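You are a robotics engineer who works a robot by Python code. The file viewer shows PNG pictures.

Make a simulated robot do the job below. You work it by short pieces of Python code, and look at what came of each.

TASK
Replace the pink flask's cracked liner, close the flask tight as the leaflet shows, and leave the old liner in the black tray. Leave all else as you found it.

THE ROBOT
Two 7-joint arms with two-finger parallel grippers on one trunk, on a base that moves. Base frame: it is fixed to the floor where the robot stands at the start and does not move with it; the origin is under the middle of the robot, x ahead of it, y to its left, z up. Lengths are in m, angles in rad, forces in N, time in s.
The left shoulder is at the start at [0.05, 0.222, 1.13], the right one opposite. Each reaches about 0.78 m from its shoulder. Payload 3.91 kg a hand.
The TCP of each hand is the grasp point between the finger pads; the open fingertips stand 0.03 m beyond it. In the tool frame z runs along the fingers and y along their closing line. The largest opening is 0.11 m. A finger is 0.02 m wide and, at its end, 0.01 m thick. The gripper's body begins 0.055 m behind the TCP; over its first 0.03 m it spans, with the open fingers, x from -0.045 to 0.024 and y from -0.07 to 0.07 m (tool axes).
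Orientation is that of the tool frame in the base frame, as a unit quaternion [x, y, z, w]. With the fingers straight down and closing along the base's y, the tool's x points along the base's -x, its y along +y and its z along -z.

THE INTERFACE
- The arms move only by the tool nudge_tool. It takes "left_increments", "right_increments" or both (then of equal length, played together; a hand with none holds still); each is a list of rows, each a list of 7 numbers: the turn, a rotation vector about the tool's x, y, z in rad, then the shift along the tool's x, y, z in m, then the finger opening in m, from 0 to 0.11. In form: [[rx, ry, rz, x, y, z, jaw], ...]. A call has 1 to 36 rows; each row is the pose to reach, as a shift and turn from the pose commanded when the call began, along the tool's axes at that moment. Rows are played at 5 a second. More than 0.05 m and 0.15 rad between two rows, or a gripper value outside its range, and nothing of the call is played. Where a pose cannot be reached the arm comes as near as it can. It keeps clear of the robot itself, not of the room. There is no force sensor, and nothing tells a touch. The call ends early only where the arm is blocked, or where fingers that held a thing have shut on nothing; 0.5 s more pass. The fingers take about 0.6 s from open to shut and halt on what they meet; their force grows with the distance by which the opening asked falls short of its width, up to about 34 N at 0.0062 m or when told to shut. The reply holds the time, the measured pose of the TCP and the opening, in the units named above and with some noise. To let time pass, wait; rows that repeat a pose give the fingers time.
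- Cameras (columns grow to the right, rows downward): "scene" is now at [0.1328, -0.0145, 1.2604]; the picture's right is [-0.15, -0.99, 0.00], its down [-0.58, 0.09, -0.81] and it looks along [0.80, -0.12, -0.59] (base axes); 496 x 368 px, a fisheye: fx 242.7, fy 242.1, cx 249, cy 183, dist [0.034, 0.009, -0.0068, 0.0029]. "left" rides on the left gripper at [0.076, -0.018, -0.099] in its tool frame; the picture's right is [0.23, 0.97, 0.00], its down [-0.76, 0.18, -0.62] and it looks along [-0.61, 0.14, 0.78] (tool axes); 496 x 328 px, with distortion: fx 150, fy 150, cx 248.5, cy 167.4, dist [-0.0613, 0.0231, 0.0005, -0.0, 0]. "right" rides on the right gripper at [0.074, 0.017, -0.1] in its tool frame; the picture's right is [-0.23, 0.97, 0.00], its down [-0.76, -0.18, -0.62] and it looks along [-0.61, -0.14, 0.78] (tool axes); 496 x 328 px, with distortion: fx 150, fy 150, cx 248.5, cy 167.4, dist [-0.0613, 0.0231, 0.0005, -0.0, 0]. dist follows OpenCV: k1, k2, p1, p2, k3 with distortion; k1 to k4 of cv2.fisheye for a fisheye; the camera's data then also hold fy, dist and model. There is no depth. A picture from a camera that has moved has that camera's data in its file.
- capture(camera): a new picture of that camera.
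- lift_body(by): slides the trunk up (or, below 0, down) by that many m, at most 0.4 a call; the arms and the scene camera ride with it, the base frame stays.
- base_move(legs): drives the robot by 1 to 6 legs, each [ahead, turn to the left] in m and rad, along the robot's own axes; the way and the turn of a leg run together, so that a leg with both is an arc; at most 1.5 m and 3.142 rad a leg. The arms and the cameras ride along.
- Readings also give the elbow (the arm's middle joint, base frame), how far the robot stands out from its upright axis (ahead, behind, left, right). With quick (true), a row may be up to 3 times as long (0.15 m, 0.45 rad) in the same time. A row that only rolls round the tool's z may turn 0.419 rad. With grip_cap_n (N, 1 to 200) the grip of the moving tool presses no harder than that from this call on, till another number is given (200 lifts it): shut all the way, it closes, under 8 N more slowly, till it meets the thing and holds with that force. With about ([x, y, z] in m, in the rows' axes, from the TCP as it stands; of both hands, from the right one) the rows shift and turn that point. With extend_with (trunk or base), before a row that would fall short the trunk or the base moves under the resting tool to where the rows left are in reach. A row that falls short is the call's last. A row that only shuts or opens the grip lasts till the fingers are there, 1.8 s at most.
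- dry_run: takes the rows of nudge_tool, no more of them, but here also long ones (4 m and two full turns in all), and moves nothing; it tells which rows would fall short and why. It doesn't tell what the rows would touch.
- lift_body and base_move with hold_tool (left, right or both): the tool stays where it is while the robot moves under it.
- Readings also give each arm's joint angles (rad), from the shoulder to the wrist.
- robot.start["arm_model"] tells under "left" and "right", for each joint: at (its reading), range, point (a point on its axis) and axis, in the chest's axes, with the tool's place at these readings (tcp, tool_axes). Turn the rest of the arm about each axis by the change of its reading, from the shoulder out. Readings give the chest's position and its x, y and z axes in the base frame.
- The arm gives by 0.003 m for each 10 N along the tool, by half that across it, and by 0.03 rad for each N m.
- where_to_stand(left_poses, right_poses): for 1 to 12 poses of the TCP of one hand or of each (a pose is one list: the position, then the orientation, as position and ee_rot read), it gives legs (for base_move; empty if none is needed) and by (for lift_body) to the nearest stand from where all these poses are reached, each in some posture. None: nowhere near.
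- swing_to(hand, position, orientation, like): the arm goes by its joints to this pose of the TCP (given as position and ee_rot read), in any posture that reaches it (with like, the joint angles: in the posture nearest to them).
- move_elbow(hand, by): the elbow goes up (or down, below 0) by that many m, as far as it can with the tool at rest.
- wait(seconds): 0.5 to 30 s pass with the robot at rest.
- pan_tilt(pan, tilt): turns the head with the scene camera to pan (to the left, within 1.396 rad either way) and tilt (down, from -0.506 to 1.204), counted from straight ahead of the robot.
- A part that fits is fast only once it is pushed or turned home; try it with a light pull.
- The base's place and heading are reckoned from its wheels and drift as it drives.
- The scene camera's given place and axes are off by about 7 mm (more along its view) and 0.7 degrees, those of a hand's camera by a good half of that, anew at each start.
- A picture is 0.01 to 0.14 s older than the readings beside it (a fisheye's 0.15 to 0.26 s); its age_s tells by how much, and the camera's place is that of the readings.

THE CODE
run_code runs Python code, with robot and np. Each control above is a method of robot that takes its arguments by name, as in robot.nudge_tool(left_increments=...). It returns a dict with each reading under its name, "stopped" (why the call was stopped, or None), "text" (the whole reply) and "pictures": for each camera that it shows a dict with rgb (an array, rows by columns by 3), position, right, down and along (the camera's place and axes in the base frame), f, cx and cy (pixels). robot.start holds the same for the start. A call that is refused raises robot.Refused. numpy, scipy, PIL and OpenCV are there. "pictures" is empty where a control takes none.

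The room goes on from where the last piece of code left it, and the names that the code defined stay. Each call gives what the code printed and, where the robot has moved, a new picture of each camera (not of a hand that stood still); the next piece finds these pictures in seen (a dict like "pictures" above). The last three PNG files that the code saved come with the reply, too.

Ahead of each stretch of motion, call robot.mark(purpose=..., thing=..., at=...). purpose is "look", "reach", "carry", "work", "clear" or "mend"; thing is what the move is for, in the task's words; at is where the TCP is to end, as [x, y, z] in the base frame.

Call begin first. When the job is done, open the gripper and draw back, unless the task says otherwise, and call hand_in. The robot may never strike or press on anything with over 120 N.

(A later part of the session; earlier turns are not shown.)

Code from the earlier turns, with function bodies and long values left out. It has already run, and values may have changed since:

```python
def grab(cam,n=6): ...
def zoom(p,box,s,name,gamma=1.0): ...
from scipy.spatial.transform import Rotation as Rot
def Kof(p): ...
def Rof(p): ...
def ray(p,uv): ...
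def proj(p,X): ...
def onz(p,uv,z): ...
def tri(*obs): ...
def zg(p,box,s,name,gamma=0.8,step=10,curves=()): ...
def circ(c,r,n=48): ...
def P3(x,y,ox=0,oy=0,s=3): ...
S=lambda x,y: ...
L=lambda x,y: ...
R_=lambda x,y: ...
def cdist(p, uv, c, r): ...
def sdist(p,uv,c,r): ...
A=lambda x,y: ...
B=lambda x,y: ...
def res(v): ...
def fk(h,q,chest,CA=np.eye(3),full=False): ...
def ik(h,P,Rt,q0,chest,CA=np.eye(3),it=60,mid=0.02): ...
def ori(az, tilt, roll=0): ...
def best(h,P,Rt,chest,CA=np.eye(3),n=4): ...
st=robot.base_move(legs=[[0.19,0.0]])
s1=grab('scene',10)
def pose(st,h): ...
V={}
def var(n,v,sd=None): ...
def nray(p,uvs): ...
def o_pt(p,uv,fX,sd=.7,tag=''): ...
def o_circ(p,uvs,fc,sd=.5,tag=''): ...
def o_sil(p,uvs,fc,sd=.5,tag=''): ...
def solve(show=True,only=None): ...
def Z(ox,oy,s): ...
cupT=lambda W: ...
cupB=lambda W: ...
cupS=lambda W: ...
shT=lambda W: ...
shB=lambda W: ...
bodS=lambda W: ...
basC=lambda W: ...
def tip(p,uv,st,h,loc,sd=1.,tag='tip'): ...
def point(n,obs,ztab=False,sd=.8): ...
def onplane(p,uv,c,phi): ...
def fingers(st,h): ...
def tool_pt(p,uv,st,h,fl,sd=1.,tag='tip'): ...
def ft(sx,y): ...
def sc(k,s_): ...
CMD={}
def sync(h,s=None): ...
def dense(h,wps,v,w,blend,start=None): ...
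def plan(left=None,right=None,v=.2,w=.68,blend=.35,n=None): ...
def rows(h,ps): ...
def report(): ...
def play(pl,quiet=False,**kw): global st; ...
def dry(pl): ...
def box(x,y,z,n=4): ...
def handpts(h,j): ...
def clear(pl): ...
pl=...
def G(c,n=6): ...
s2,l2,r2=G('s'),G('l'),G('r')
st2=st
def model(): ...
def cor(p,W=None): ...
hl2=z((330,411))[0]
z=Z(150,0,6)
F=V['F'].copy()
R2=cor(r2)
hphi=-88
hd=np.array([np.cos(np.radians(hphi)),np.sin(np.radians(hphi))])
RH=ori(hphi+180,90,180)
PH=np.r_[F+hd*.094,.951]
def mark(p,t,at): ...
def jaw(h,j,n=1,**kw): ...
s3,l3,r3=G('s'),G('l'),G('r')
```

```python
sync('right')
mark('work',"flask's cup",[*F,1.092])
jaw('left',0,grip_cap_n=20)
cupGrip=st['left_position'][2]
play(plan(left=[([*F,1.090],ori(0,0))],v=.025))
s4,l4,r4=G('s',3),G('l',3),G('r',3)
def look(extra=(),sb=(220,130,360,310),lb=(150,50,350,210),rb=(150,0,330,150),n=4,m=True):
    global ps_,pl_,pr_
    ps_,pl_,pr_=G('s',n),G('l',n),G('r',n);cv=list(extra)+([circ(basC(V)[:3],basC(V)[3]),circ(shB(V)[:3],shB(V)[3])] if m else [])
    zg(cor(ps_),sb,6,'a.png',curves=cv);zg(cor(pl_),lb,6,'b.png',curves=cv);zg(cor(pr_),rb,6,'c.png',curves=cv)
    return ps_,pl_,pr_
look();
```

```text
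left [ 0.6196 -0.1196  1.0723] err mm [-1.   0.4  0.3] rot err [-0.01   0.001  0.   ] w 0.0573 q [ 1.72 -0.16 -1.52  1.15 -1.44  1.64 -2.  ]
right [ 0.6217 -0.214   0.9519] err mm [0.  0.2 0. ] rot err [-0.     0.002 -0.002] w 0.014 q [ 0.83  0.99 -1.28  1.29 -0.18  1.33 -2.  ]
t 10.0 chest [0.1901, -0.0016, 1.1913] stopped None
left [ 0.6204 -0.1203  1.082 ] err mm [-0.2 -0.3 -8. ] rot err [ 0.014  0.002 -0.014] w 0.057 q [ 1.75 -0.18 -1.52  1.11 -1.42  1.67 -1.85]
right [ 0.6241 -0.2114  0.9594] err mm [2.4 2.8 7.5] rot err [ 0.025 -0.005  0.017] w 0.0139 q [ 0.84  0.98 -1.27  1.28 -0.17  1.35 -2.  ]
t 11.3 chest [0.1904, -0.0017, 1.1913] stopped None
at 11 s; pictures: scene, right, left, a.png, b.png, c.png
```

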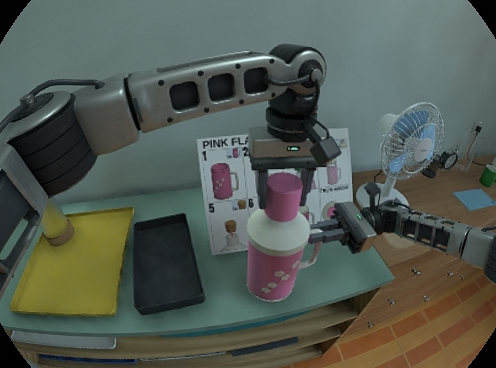

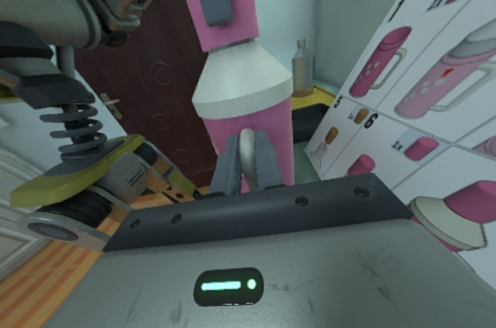

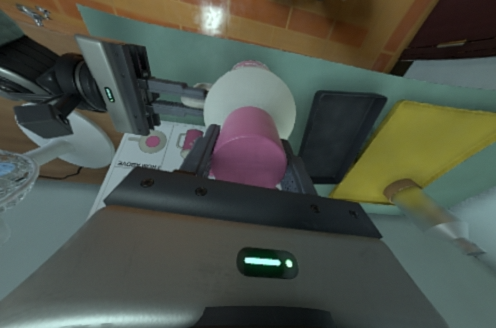

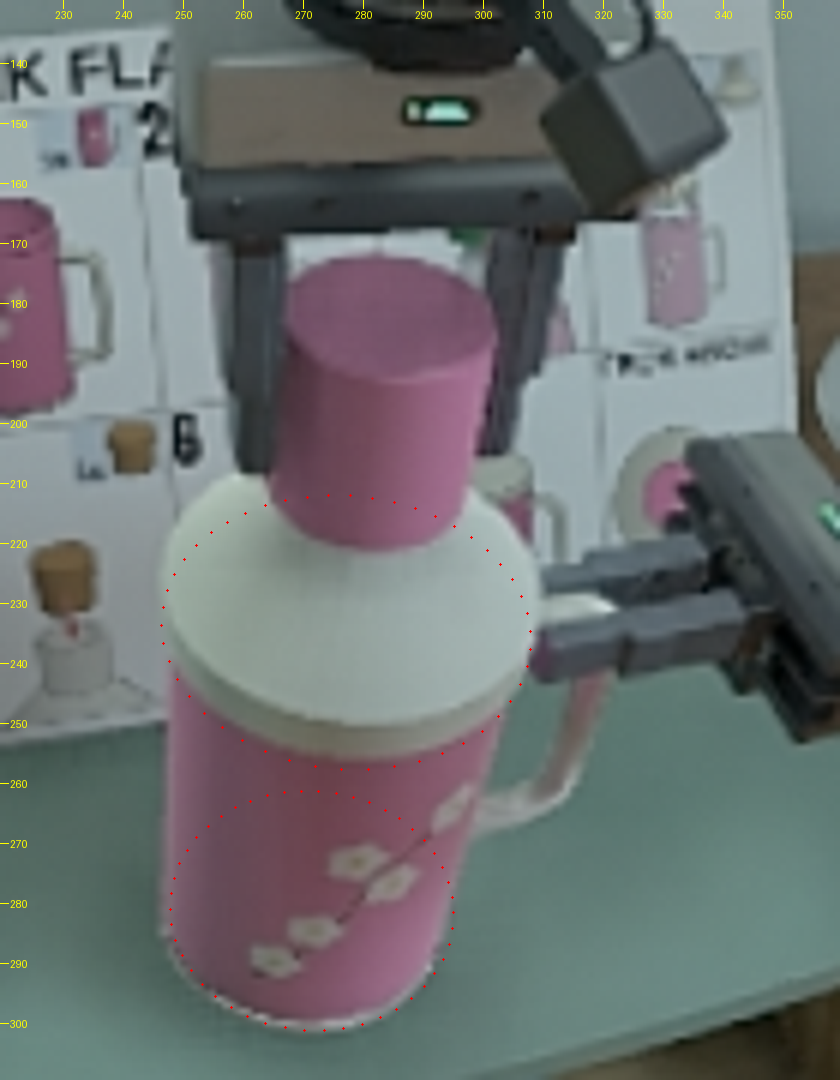

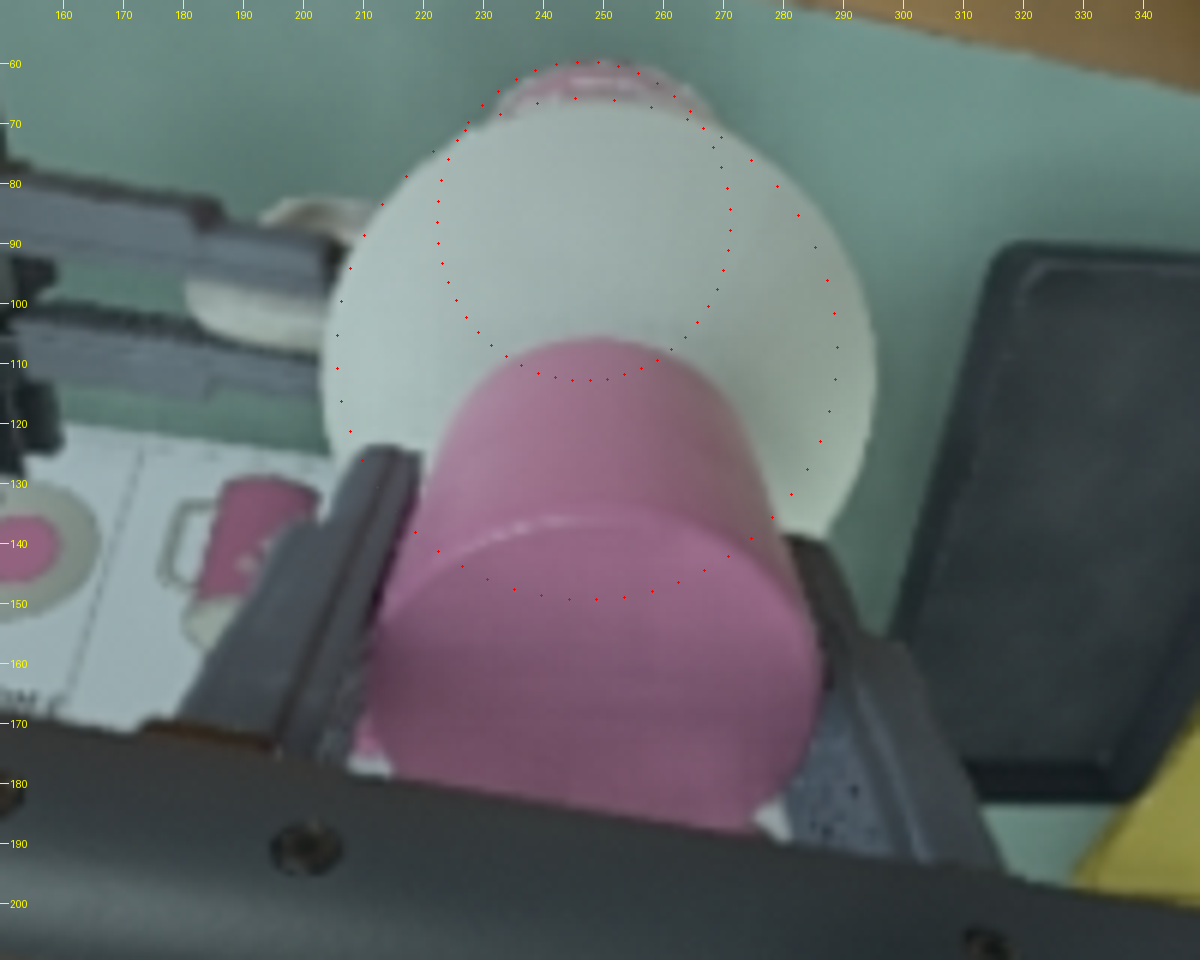

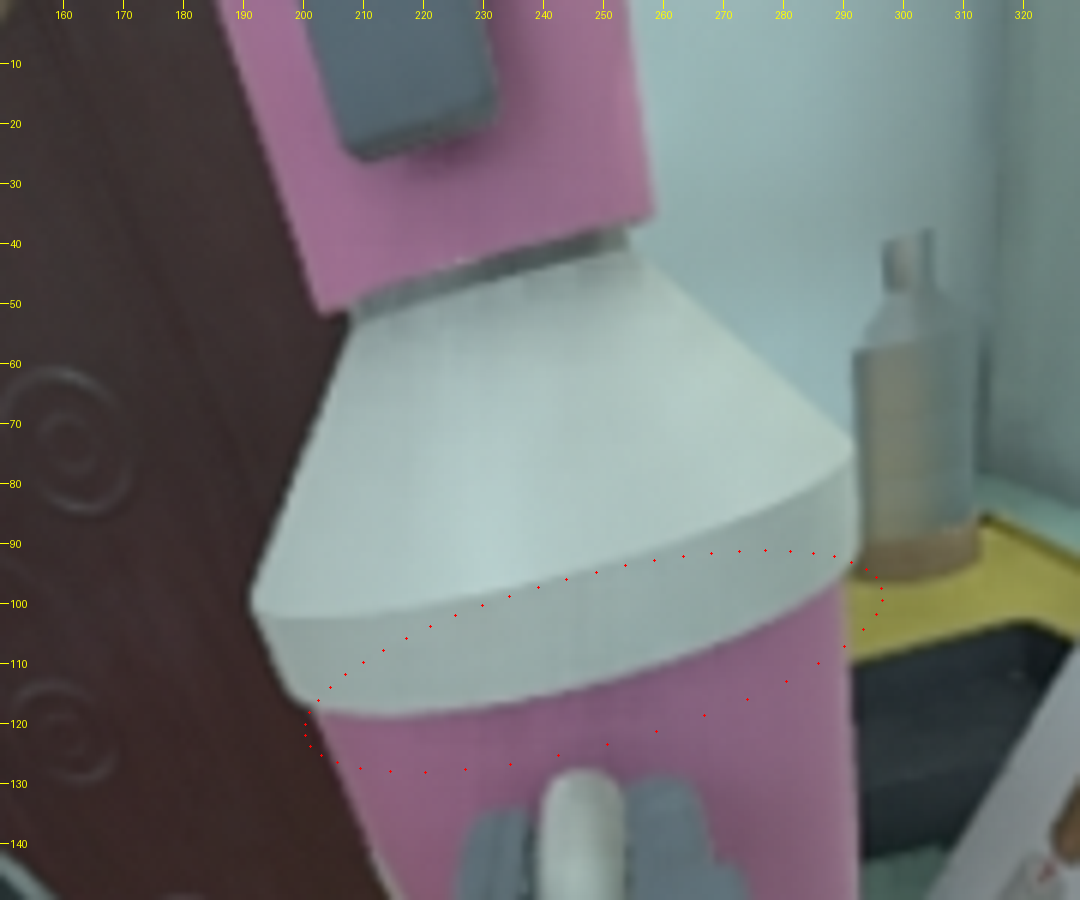

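```python
mark('work',"flask's cup",[*F,1.073])
def twist(a0,a1,z0,z1,xy=None,step=20,j=0):
    xy=F if xy is None else xy
    n=int(np.ceil(abs(a1-a0)/step))+1;sp=np.ones(n);sp[0]=sp[-1]=.5;u=np.cumsum(sp)/sp.sum()
    return [(np.r_[xy,z0+(z1-z0)*t],ori(a0+(a1-a0)*t,0),j) for t in u]
pl={'left':plan(left=[([*F,1.072],ori(0,0))],v=.04)['left']+twist(0,60,1.072,1.073,step=8)}
play(pl,grip_cap_n=30)
look();
```

```text
left [ 0.6194 -0.1196  1.0739] err mm [-1.2  0.4  0.9] rot err [ 0.009  0.001 -0.003] w 0.0568 q [ 1.75 -0.17 -1.57  1.13 -1.4   1.63 -0.79]
right [ 0.6232 -0.2138  0.9513] err mm [ 1.5  0.4 -0.6] rot err [ 0.002 -0.002 -0.   ] w 0.0137 q [ 0.83  0.99 -1.27  1.28 -0.18  1.34 -2.01]
t 14.1 chest [0.1898, -0.0013, 1.1914] stopped None
at 14 s; pictures: scene, right, left, a.png, b.png, c.png
```

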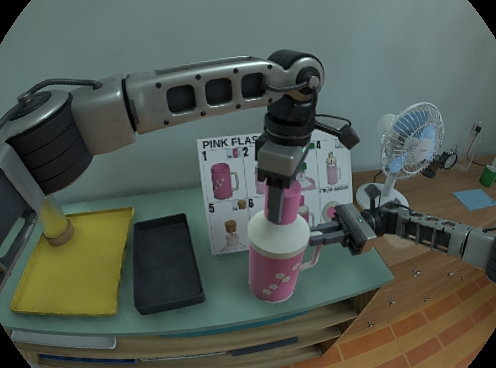

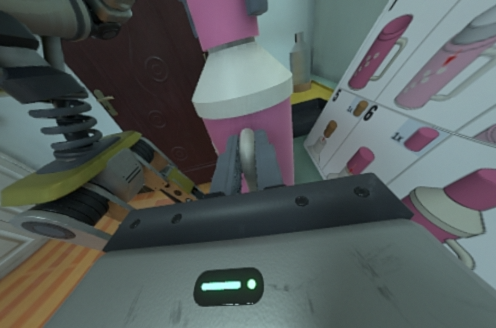

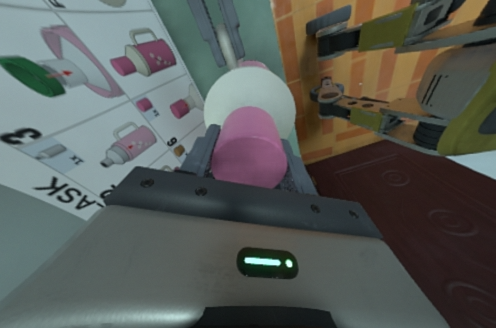

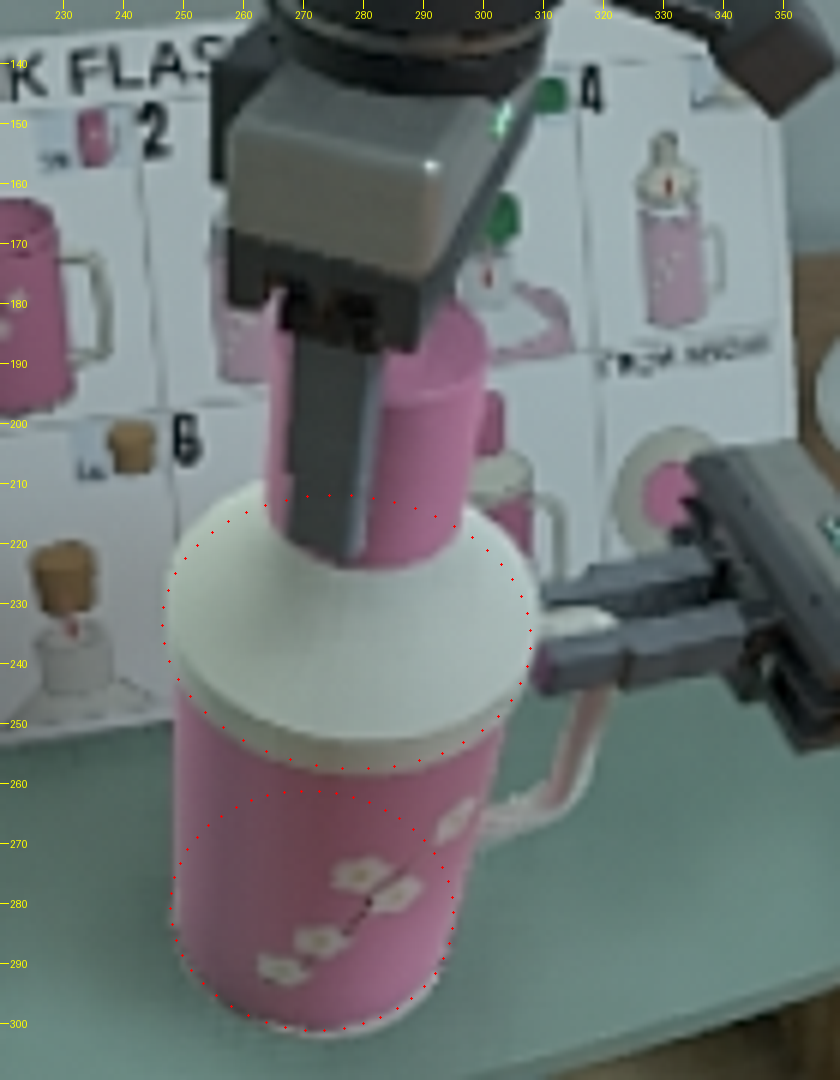

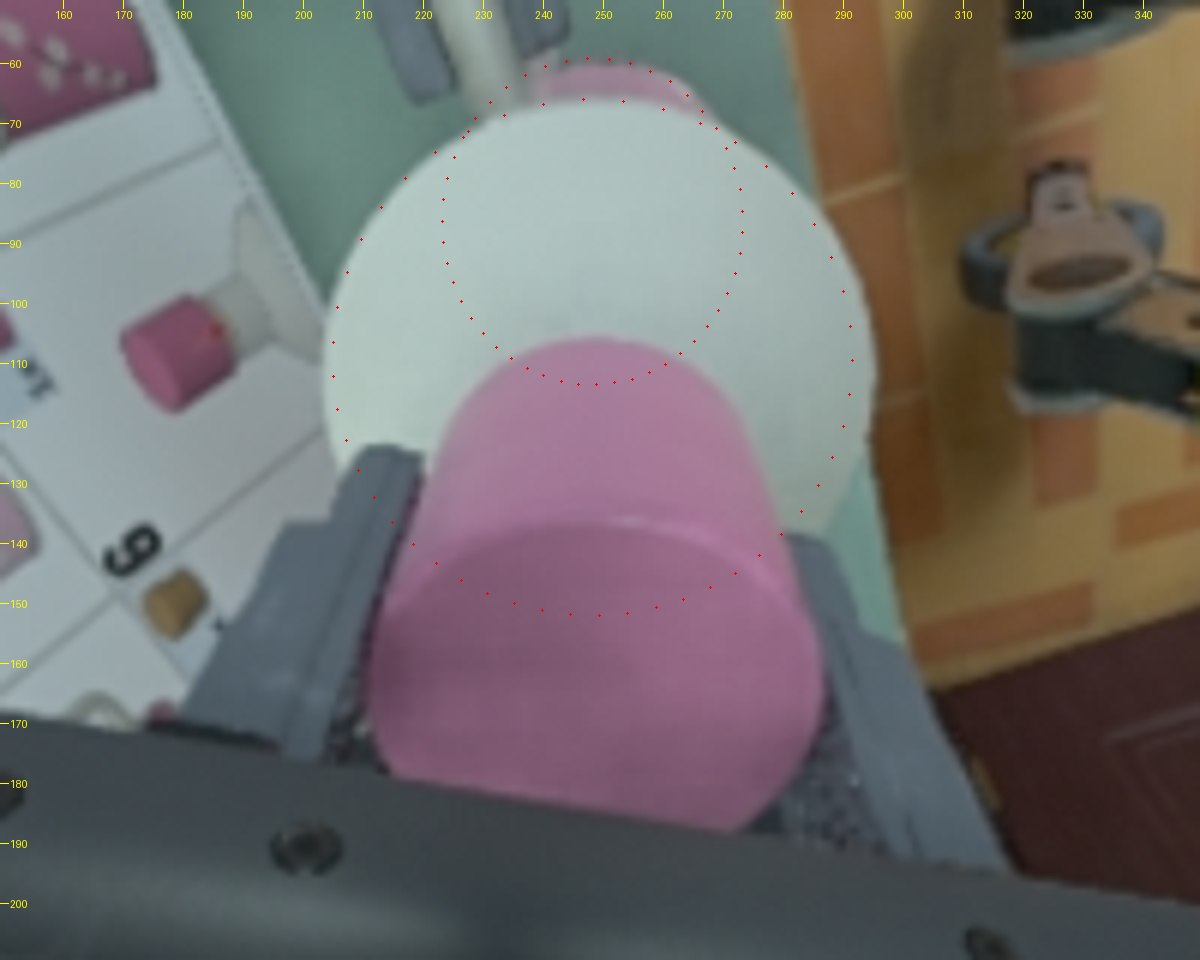

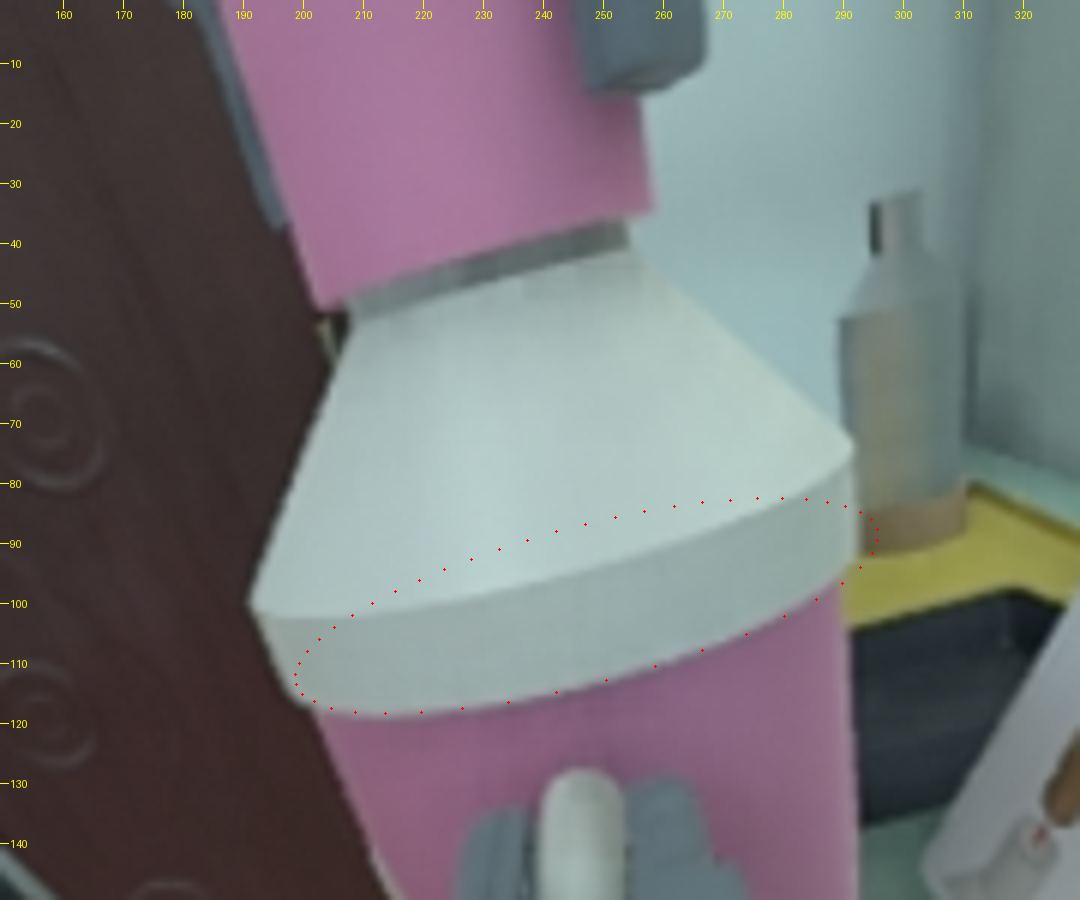

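```python
mark('work',"flask's cup",[*F,1.079])
try: play({'left':twist(60,255,1.0745,1.079,step=20)})
except robot.Refused as e:
    print(e);play({'left':twist(60,255,1.0745,1.079,step=8.3)})
look();
```

```text
left [ 0.6209 -0.1207  1.0754] err mm [ 0.3 -0.7 -3.6] rot err [0.001 0.011 0.001] w 0.057 q [ 1.9  -0.18 -1.78  1.12 -1.15  1.49  2.56]
right [ 0.6231 -0.2141  0.953 ] err mm [1.4 0.1 1.1] rot err [-0.003 -0.005 -0.003] w 0.0137 q [ 0.83  0.99 -1.27  1.29 -0.18  1.33 -2.01]
t 16.6 chest [0.191, -0.0018, 1.1927] stopped None
at 17 s; pictures: scene, right, left, a.png, b.png, c.png
```

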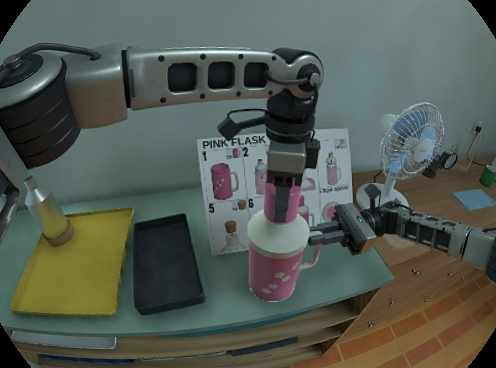

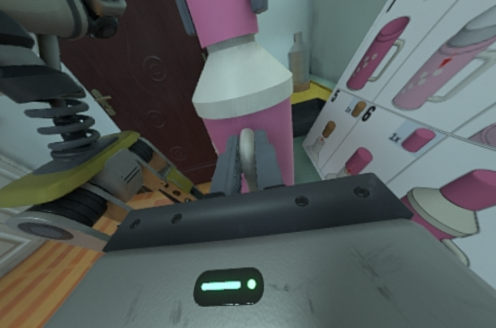

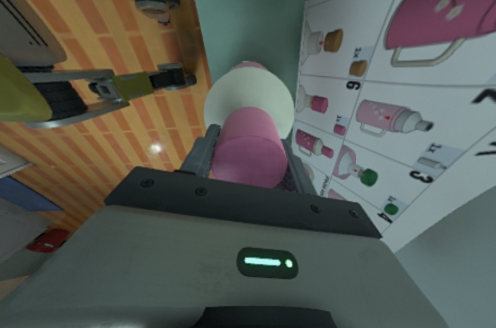

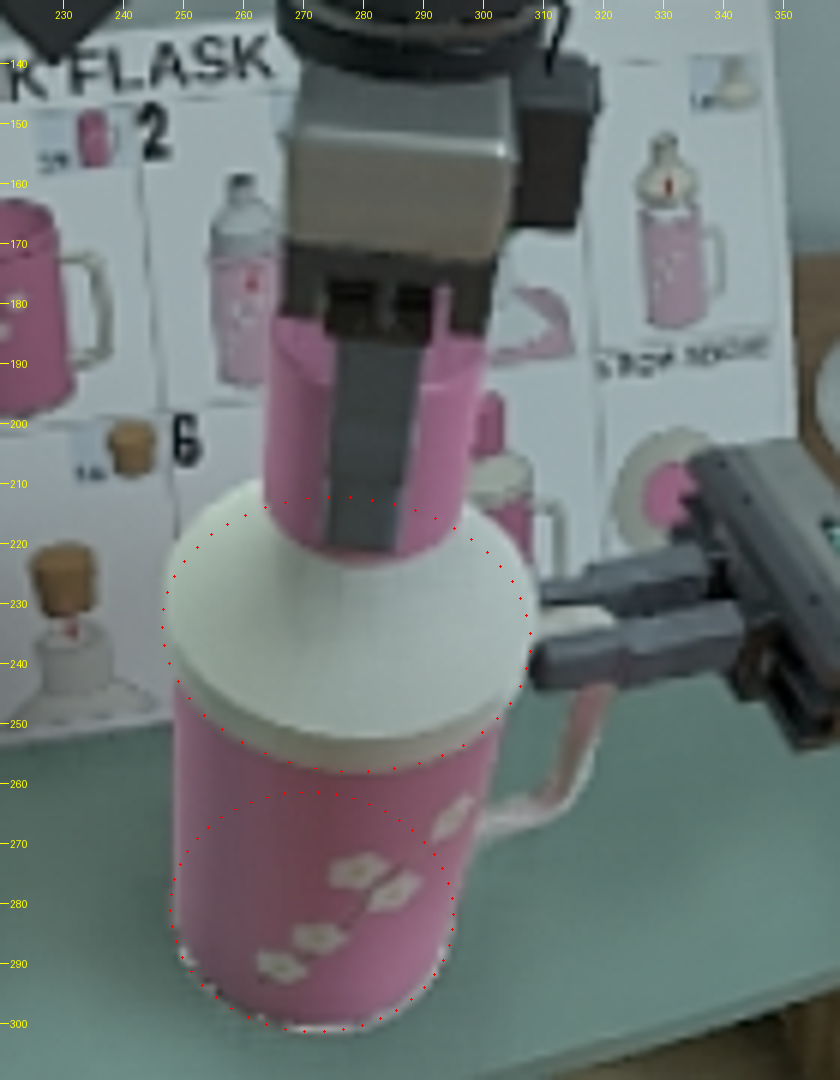

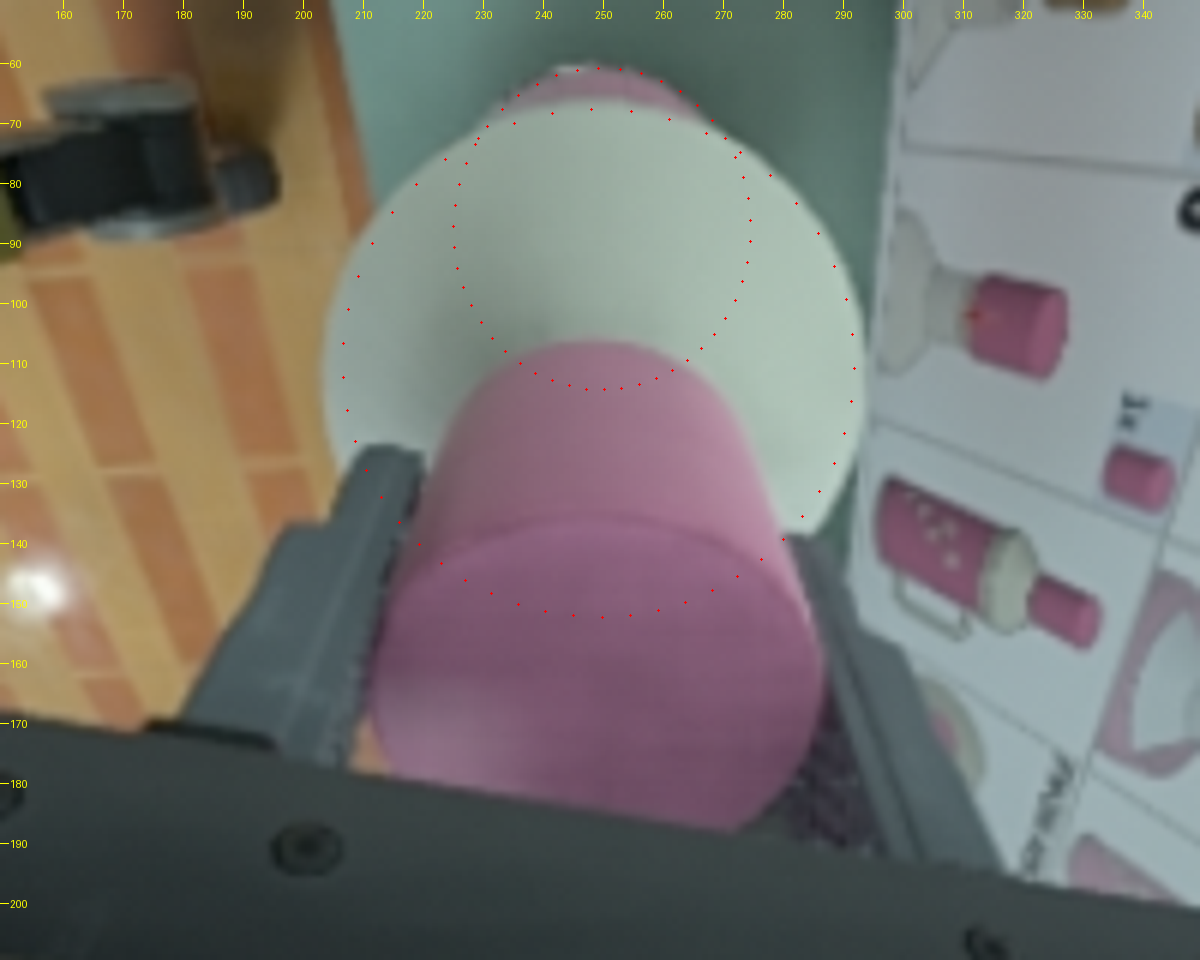

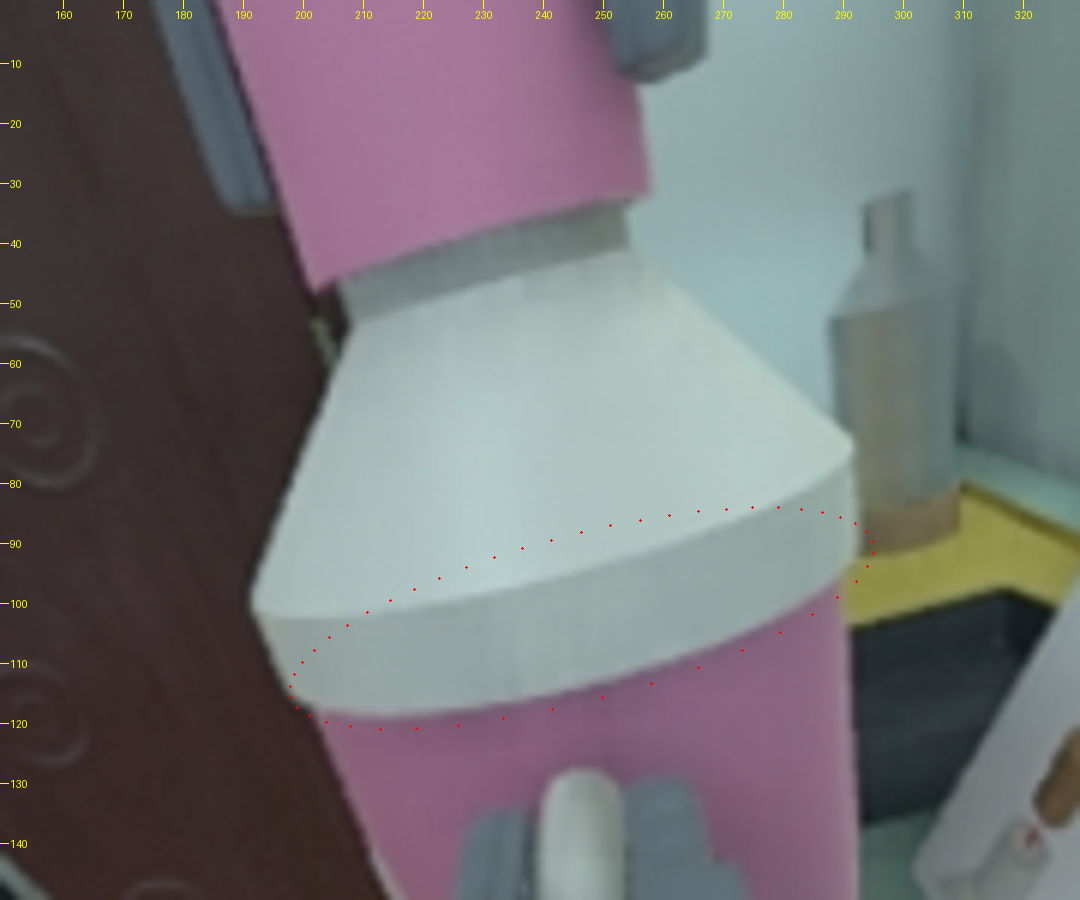

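```python
mark('work',"flask's cup",[*F,1.079])
jaw('left',.074,quiet=True)
play({'left':twist(255,-50,1.079,1.076,step=22,j=.074)})
jaw('left',0)
rb=G('r',3)
play({'left':twist(-50,70,1.077,1.081,step=20)})
look();
```

```text
left [ 0.6212 -0.1195  1.0776] err mm [0.6 0.5 1.6] rot err [-0.008  0.002  0.001] w 0.0739 q [ 1.71 -0.16 -1.49  1.13 -1.47  1.67 -2.7 ]
right [ 0.6219 -0.2138  0.9516] err mm [ 0.2  0.4 -0.3] rot err [-0.004 -0.01   0.004] w 0.0137 q [ 0.83  0.99 -1.27  1.29 -0.19  1.34 -2.02]
t 20.6 chest [0.1906, -0.0016, 1.1928] stopped None
left [ 0.6206 -0.1197  1.0773] err mm [0.  0.3 1.3] rot err [-0.01  -0.002 -0.003] w 0.0573 q [ 1.71 -0.16 -1.49  1.14 -1.47  1.67 -2.7 ]
right [ 0.6221 -0.2133  0.9518] err mm [ 0.4  0.9 -0.1] rot err [-0.005 -0.007  0.001] w 0.0137 q [ 0.83  0.99 -1.28  1.29 -0.19  1.33 -2.01]
t 21.4 chest [0.1901, -0.0009, 1.1933] stopped None
left [ 0.6212 -0.1192  1.0791] err mm [ 0.6  0.8 -1.9] rot err [0.008 0.006 0.001] w 0.0571 q [ 1.78 -0.17 -1.58  1.12 -1.37  1.63 -0.62]
right [ 0.622  -0.2143  0.9515] err mm [ 0.3 -0.1 -0.4] rot err [-0.     0.002 -0.002] w 0.0137 q [ 0.83  0.99 -1.28  1.28 -0.18  1.34 -2.  ]
t 23.2 chest [0.1889, 0.0003, 1.1918] stopped None
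at 23 s; pictures: scene, right, left, a.png, b.png, c.png
```

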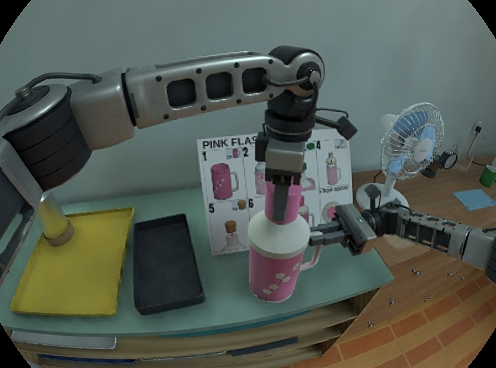

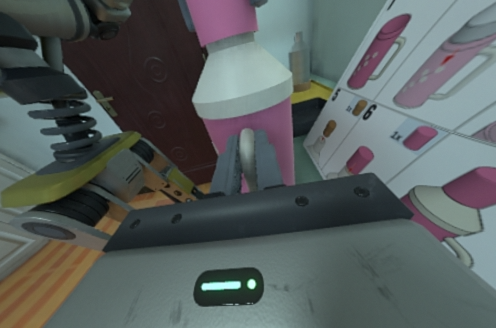

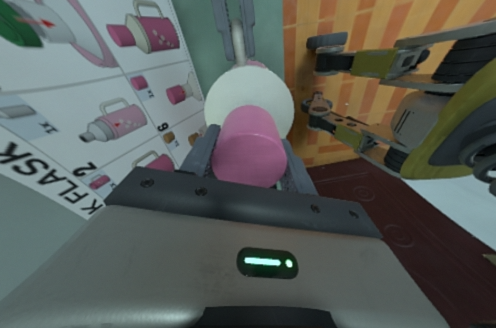

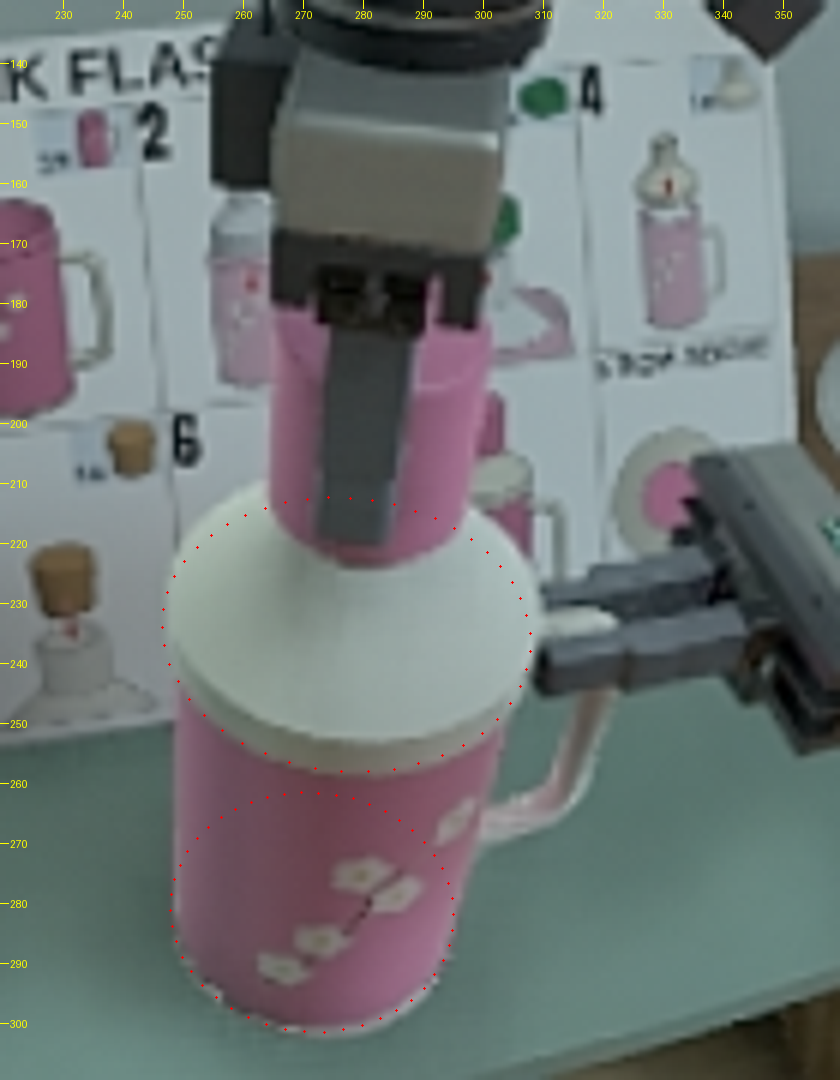

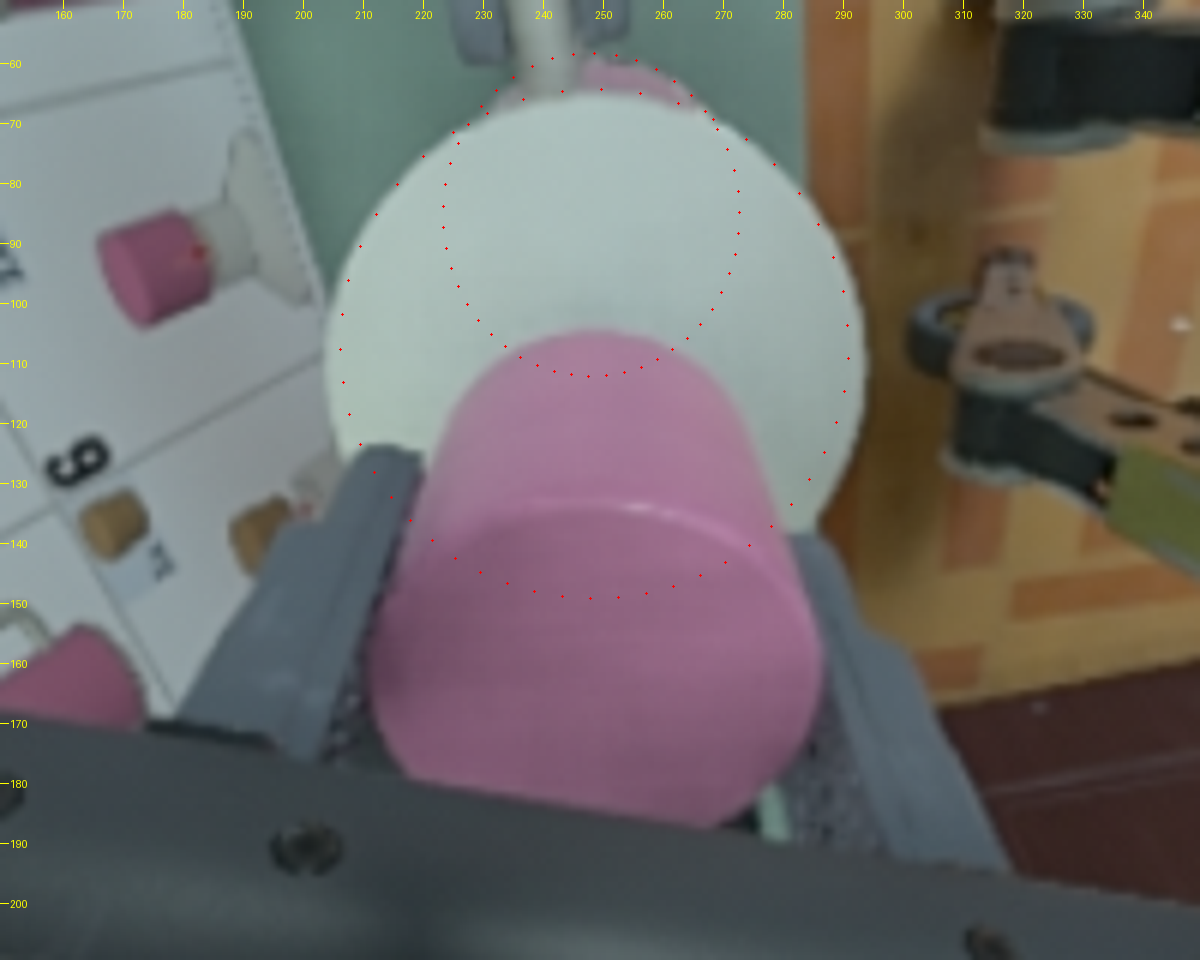

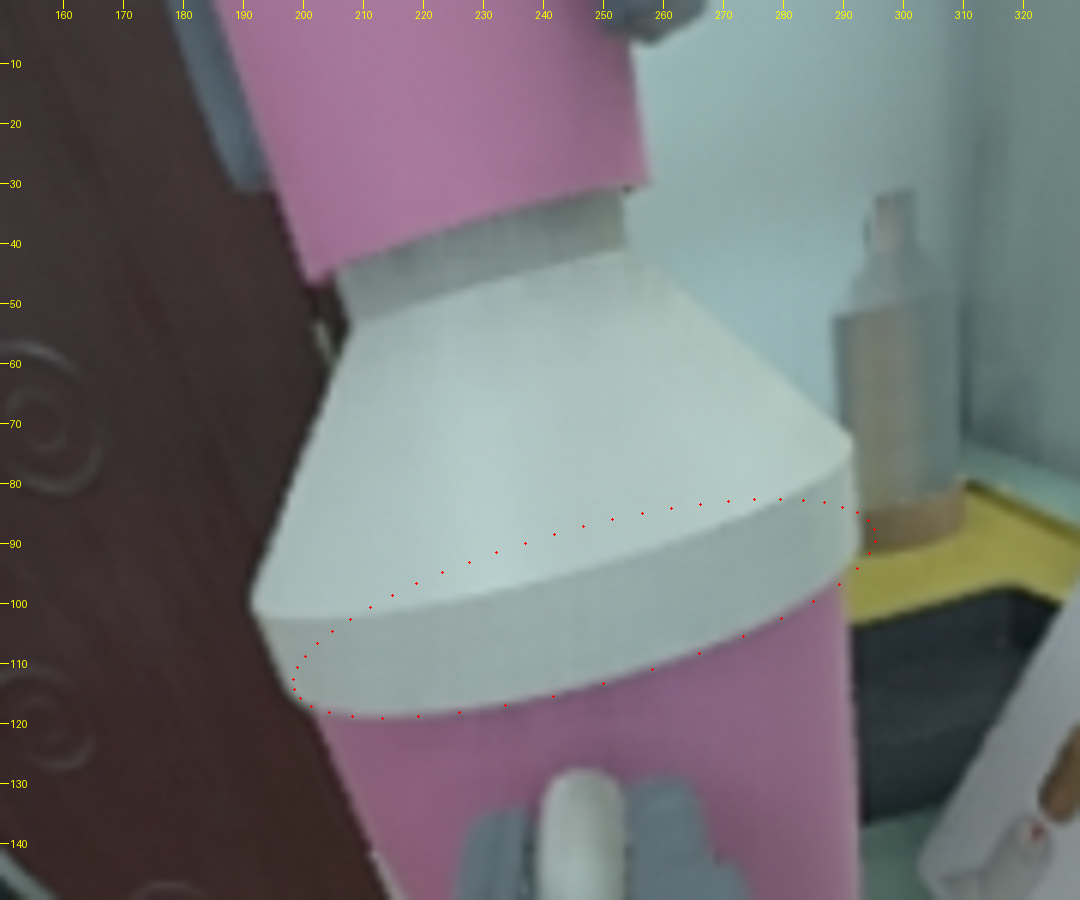

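```python
from scipy.ndimage import map_coordinates
def profile(p,r,z0,z1,c=None):
    q=cor(p);c=F if c is None else c;d=q['position'][:2]-c;d/=np.linalg.norm(d);zs=np.arange(z0,z1,.0002);out=0
    for a in (-.15,0,.15):
        dd=np.array([[np.cos(a),-np.sin(a)],[np.sin(a),np.cos(a)]])@d
        uv=proj(q,np.c_[np.tile(c+dd*r,(len(zs),1)),zs]);out=out+np.array([map_coordinates(p['rgb'][...,k],[uv[:,1],uv[:,0]],order=1) for k in range(3)]).T/3
    return zs,out
def asref(p): return {**r3,'rgb':p['rgb']}   # the flask rides with the right hand: compare in the same picture frame
def pinkedge(p,r,z0,z1):
    zs,c=profile(asref(p),r,z0,z1);k=(c[:,0]-c[:,1])/(c[:,0]+c[:,1]);m=(k[:8].mean()+k[-8:].mean())/2;i=np.where(np.diff(np.sign(k-m))!=0)[0];return zs[i]
cupz=lambda p:pinkedge(p,.0288,1.02,1.052); shz=lambda p:pinkedge(p,.058,.969,.989)
print(cupz(r3),cupz(rb),cupz(pr_),shz(r3),shz(pr_))
mark('work',"flask's cup",[*F,1.085])
play({'left':twist(70,170,1.081,1.0835,step=20)});p=G('r',3);print(cupz(p))
if st['left_position'][2]<1.0835-.0012:
    play({'left':twist(170,265,1.0835,1.0855,step=20)});p=G('r',3);print(cupz(p))
zg(cor(p),(150,0,330,150),5,'c.png')
```

```text
[1.0286] [1.0322] [1.0336] [0.9764] [0.9766]
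left [ 0.6202 -0.1201  1.0798] err mm [-0.4 -0.1 -3.7] rot err [0.007 0.013 0.   ] w 0.0571 q [ 1.84 -0.18 -1.66  1.11 -1.26  1.57  1.1 ]
right [ 0.6232 -0.212   0.9535] err mm [1.5 2.2 1.6] rot err [-0.001 -0.001 -0.001] w 0.0137 q [ 0.83  0.99 -1.27  1.29 -0.18  1.33 -2.01]
t 24.8 chest [0.1889, 0.0003, 1.1918] stopped None
[1.0344]
left [ 0.6191 -0.1204  1.0885] err mm [-1.5 -0.4  3. ] rot err [-0.011  0.003  0.001] w 0.0571 q [ 1.94 -0.18 -1.78  1.13 -1.12  1.48  2.73]
right [ 0.6218 -0.2122  0.9524] err mm [0.1 2.  0.5] rot err [-0.002 -0.006 -0.004] w 0.0137 q [ 0.83  0.99 -1.27  1.29 -0.18  1.33 -2.01]
t 26.3 chest [0.1911, -0.0007, 1.1926] stopped None
[1.0424]
at 26 s; pictures: scene, right, left, c.png
```

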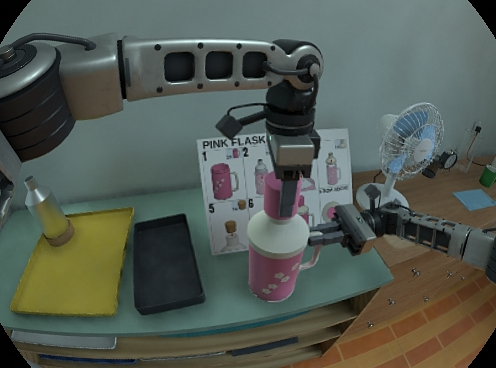

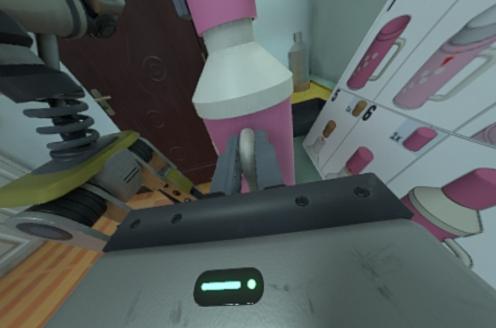

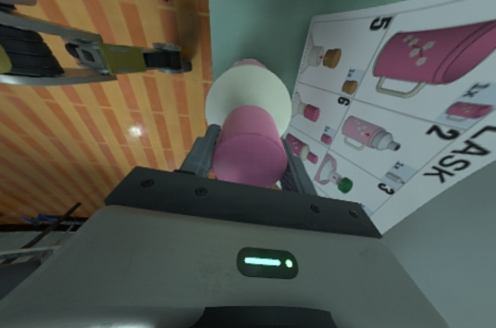

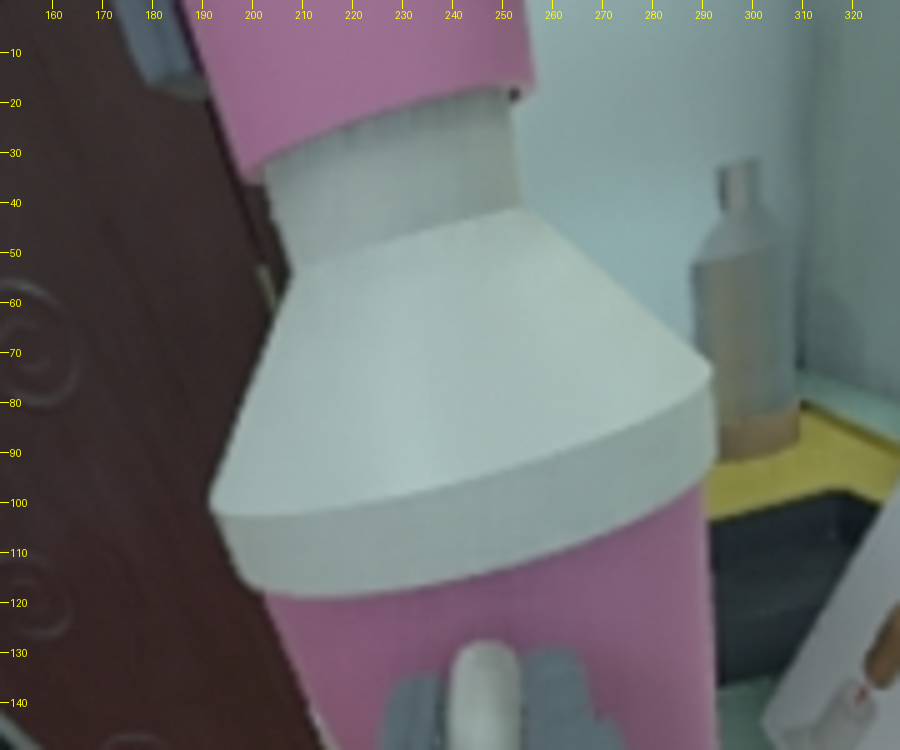

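```python
s5=G('s',10);r5=G('r',10)
zg(s5,(15,165,90,255),12,'a.png',step=5)
zg(l2,(380,130,496,220),10,'b.png',step=5)
zg(r2,(270,25,320,100),14,'c.png',step=5)
```

```text
at 26 s; pictures: a.png, b.png, c.png
```

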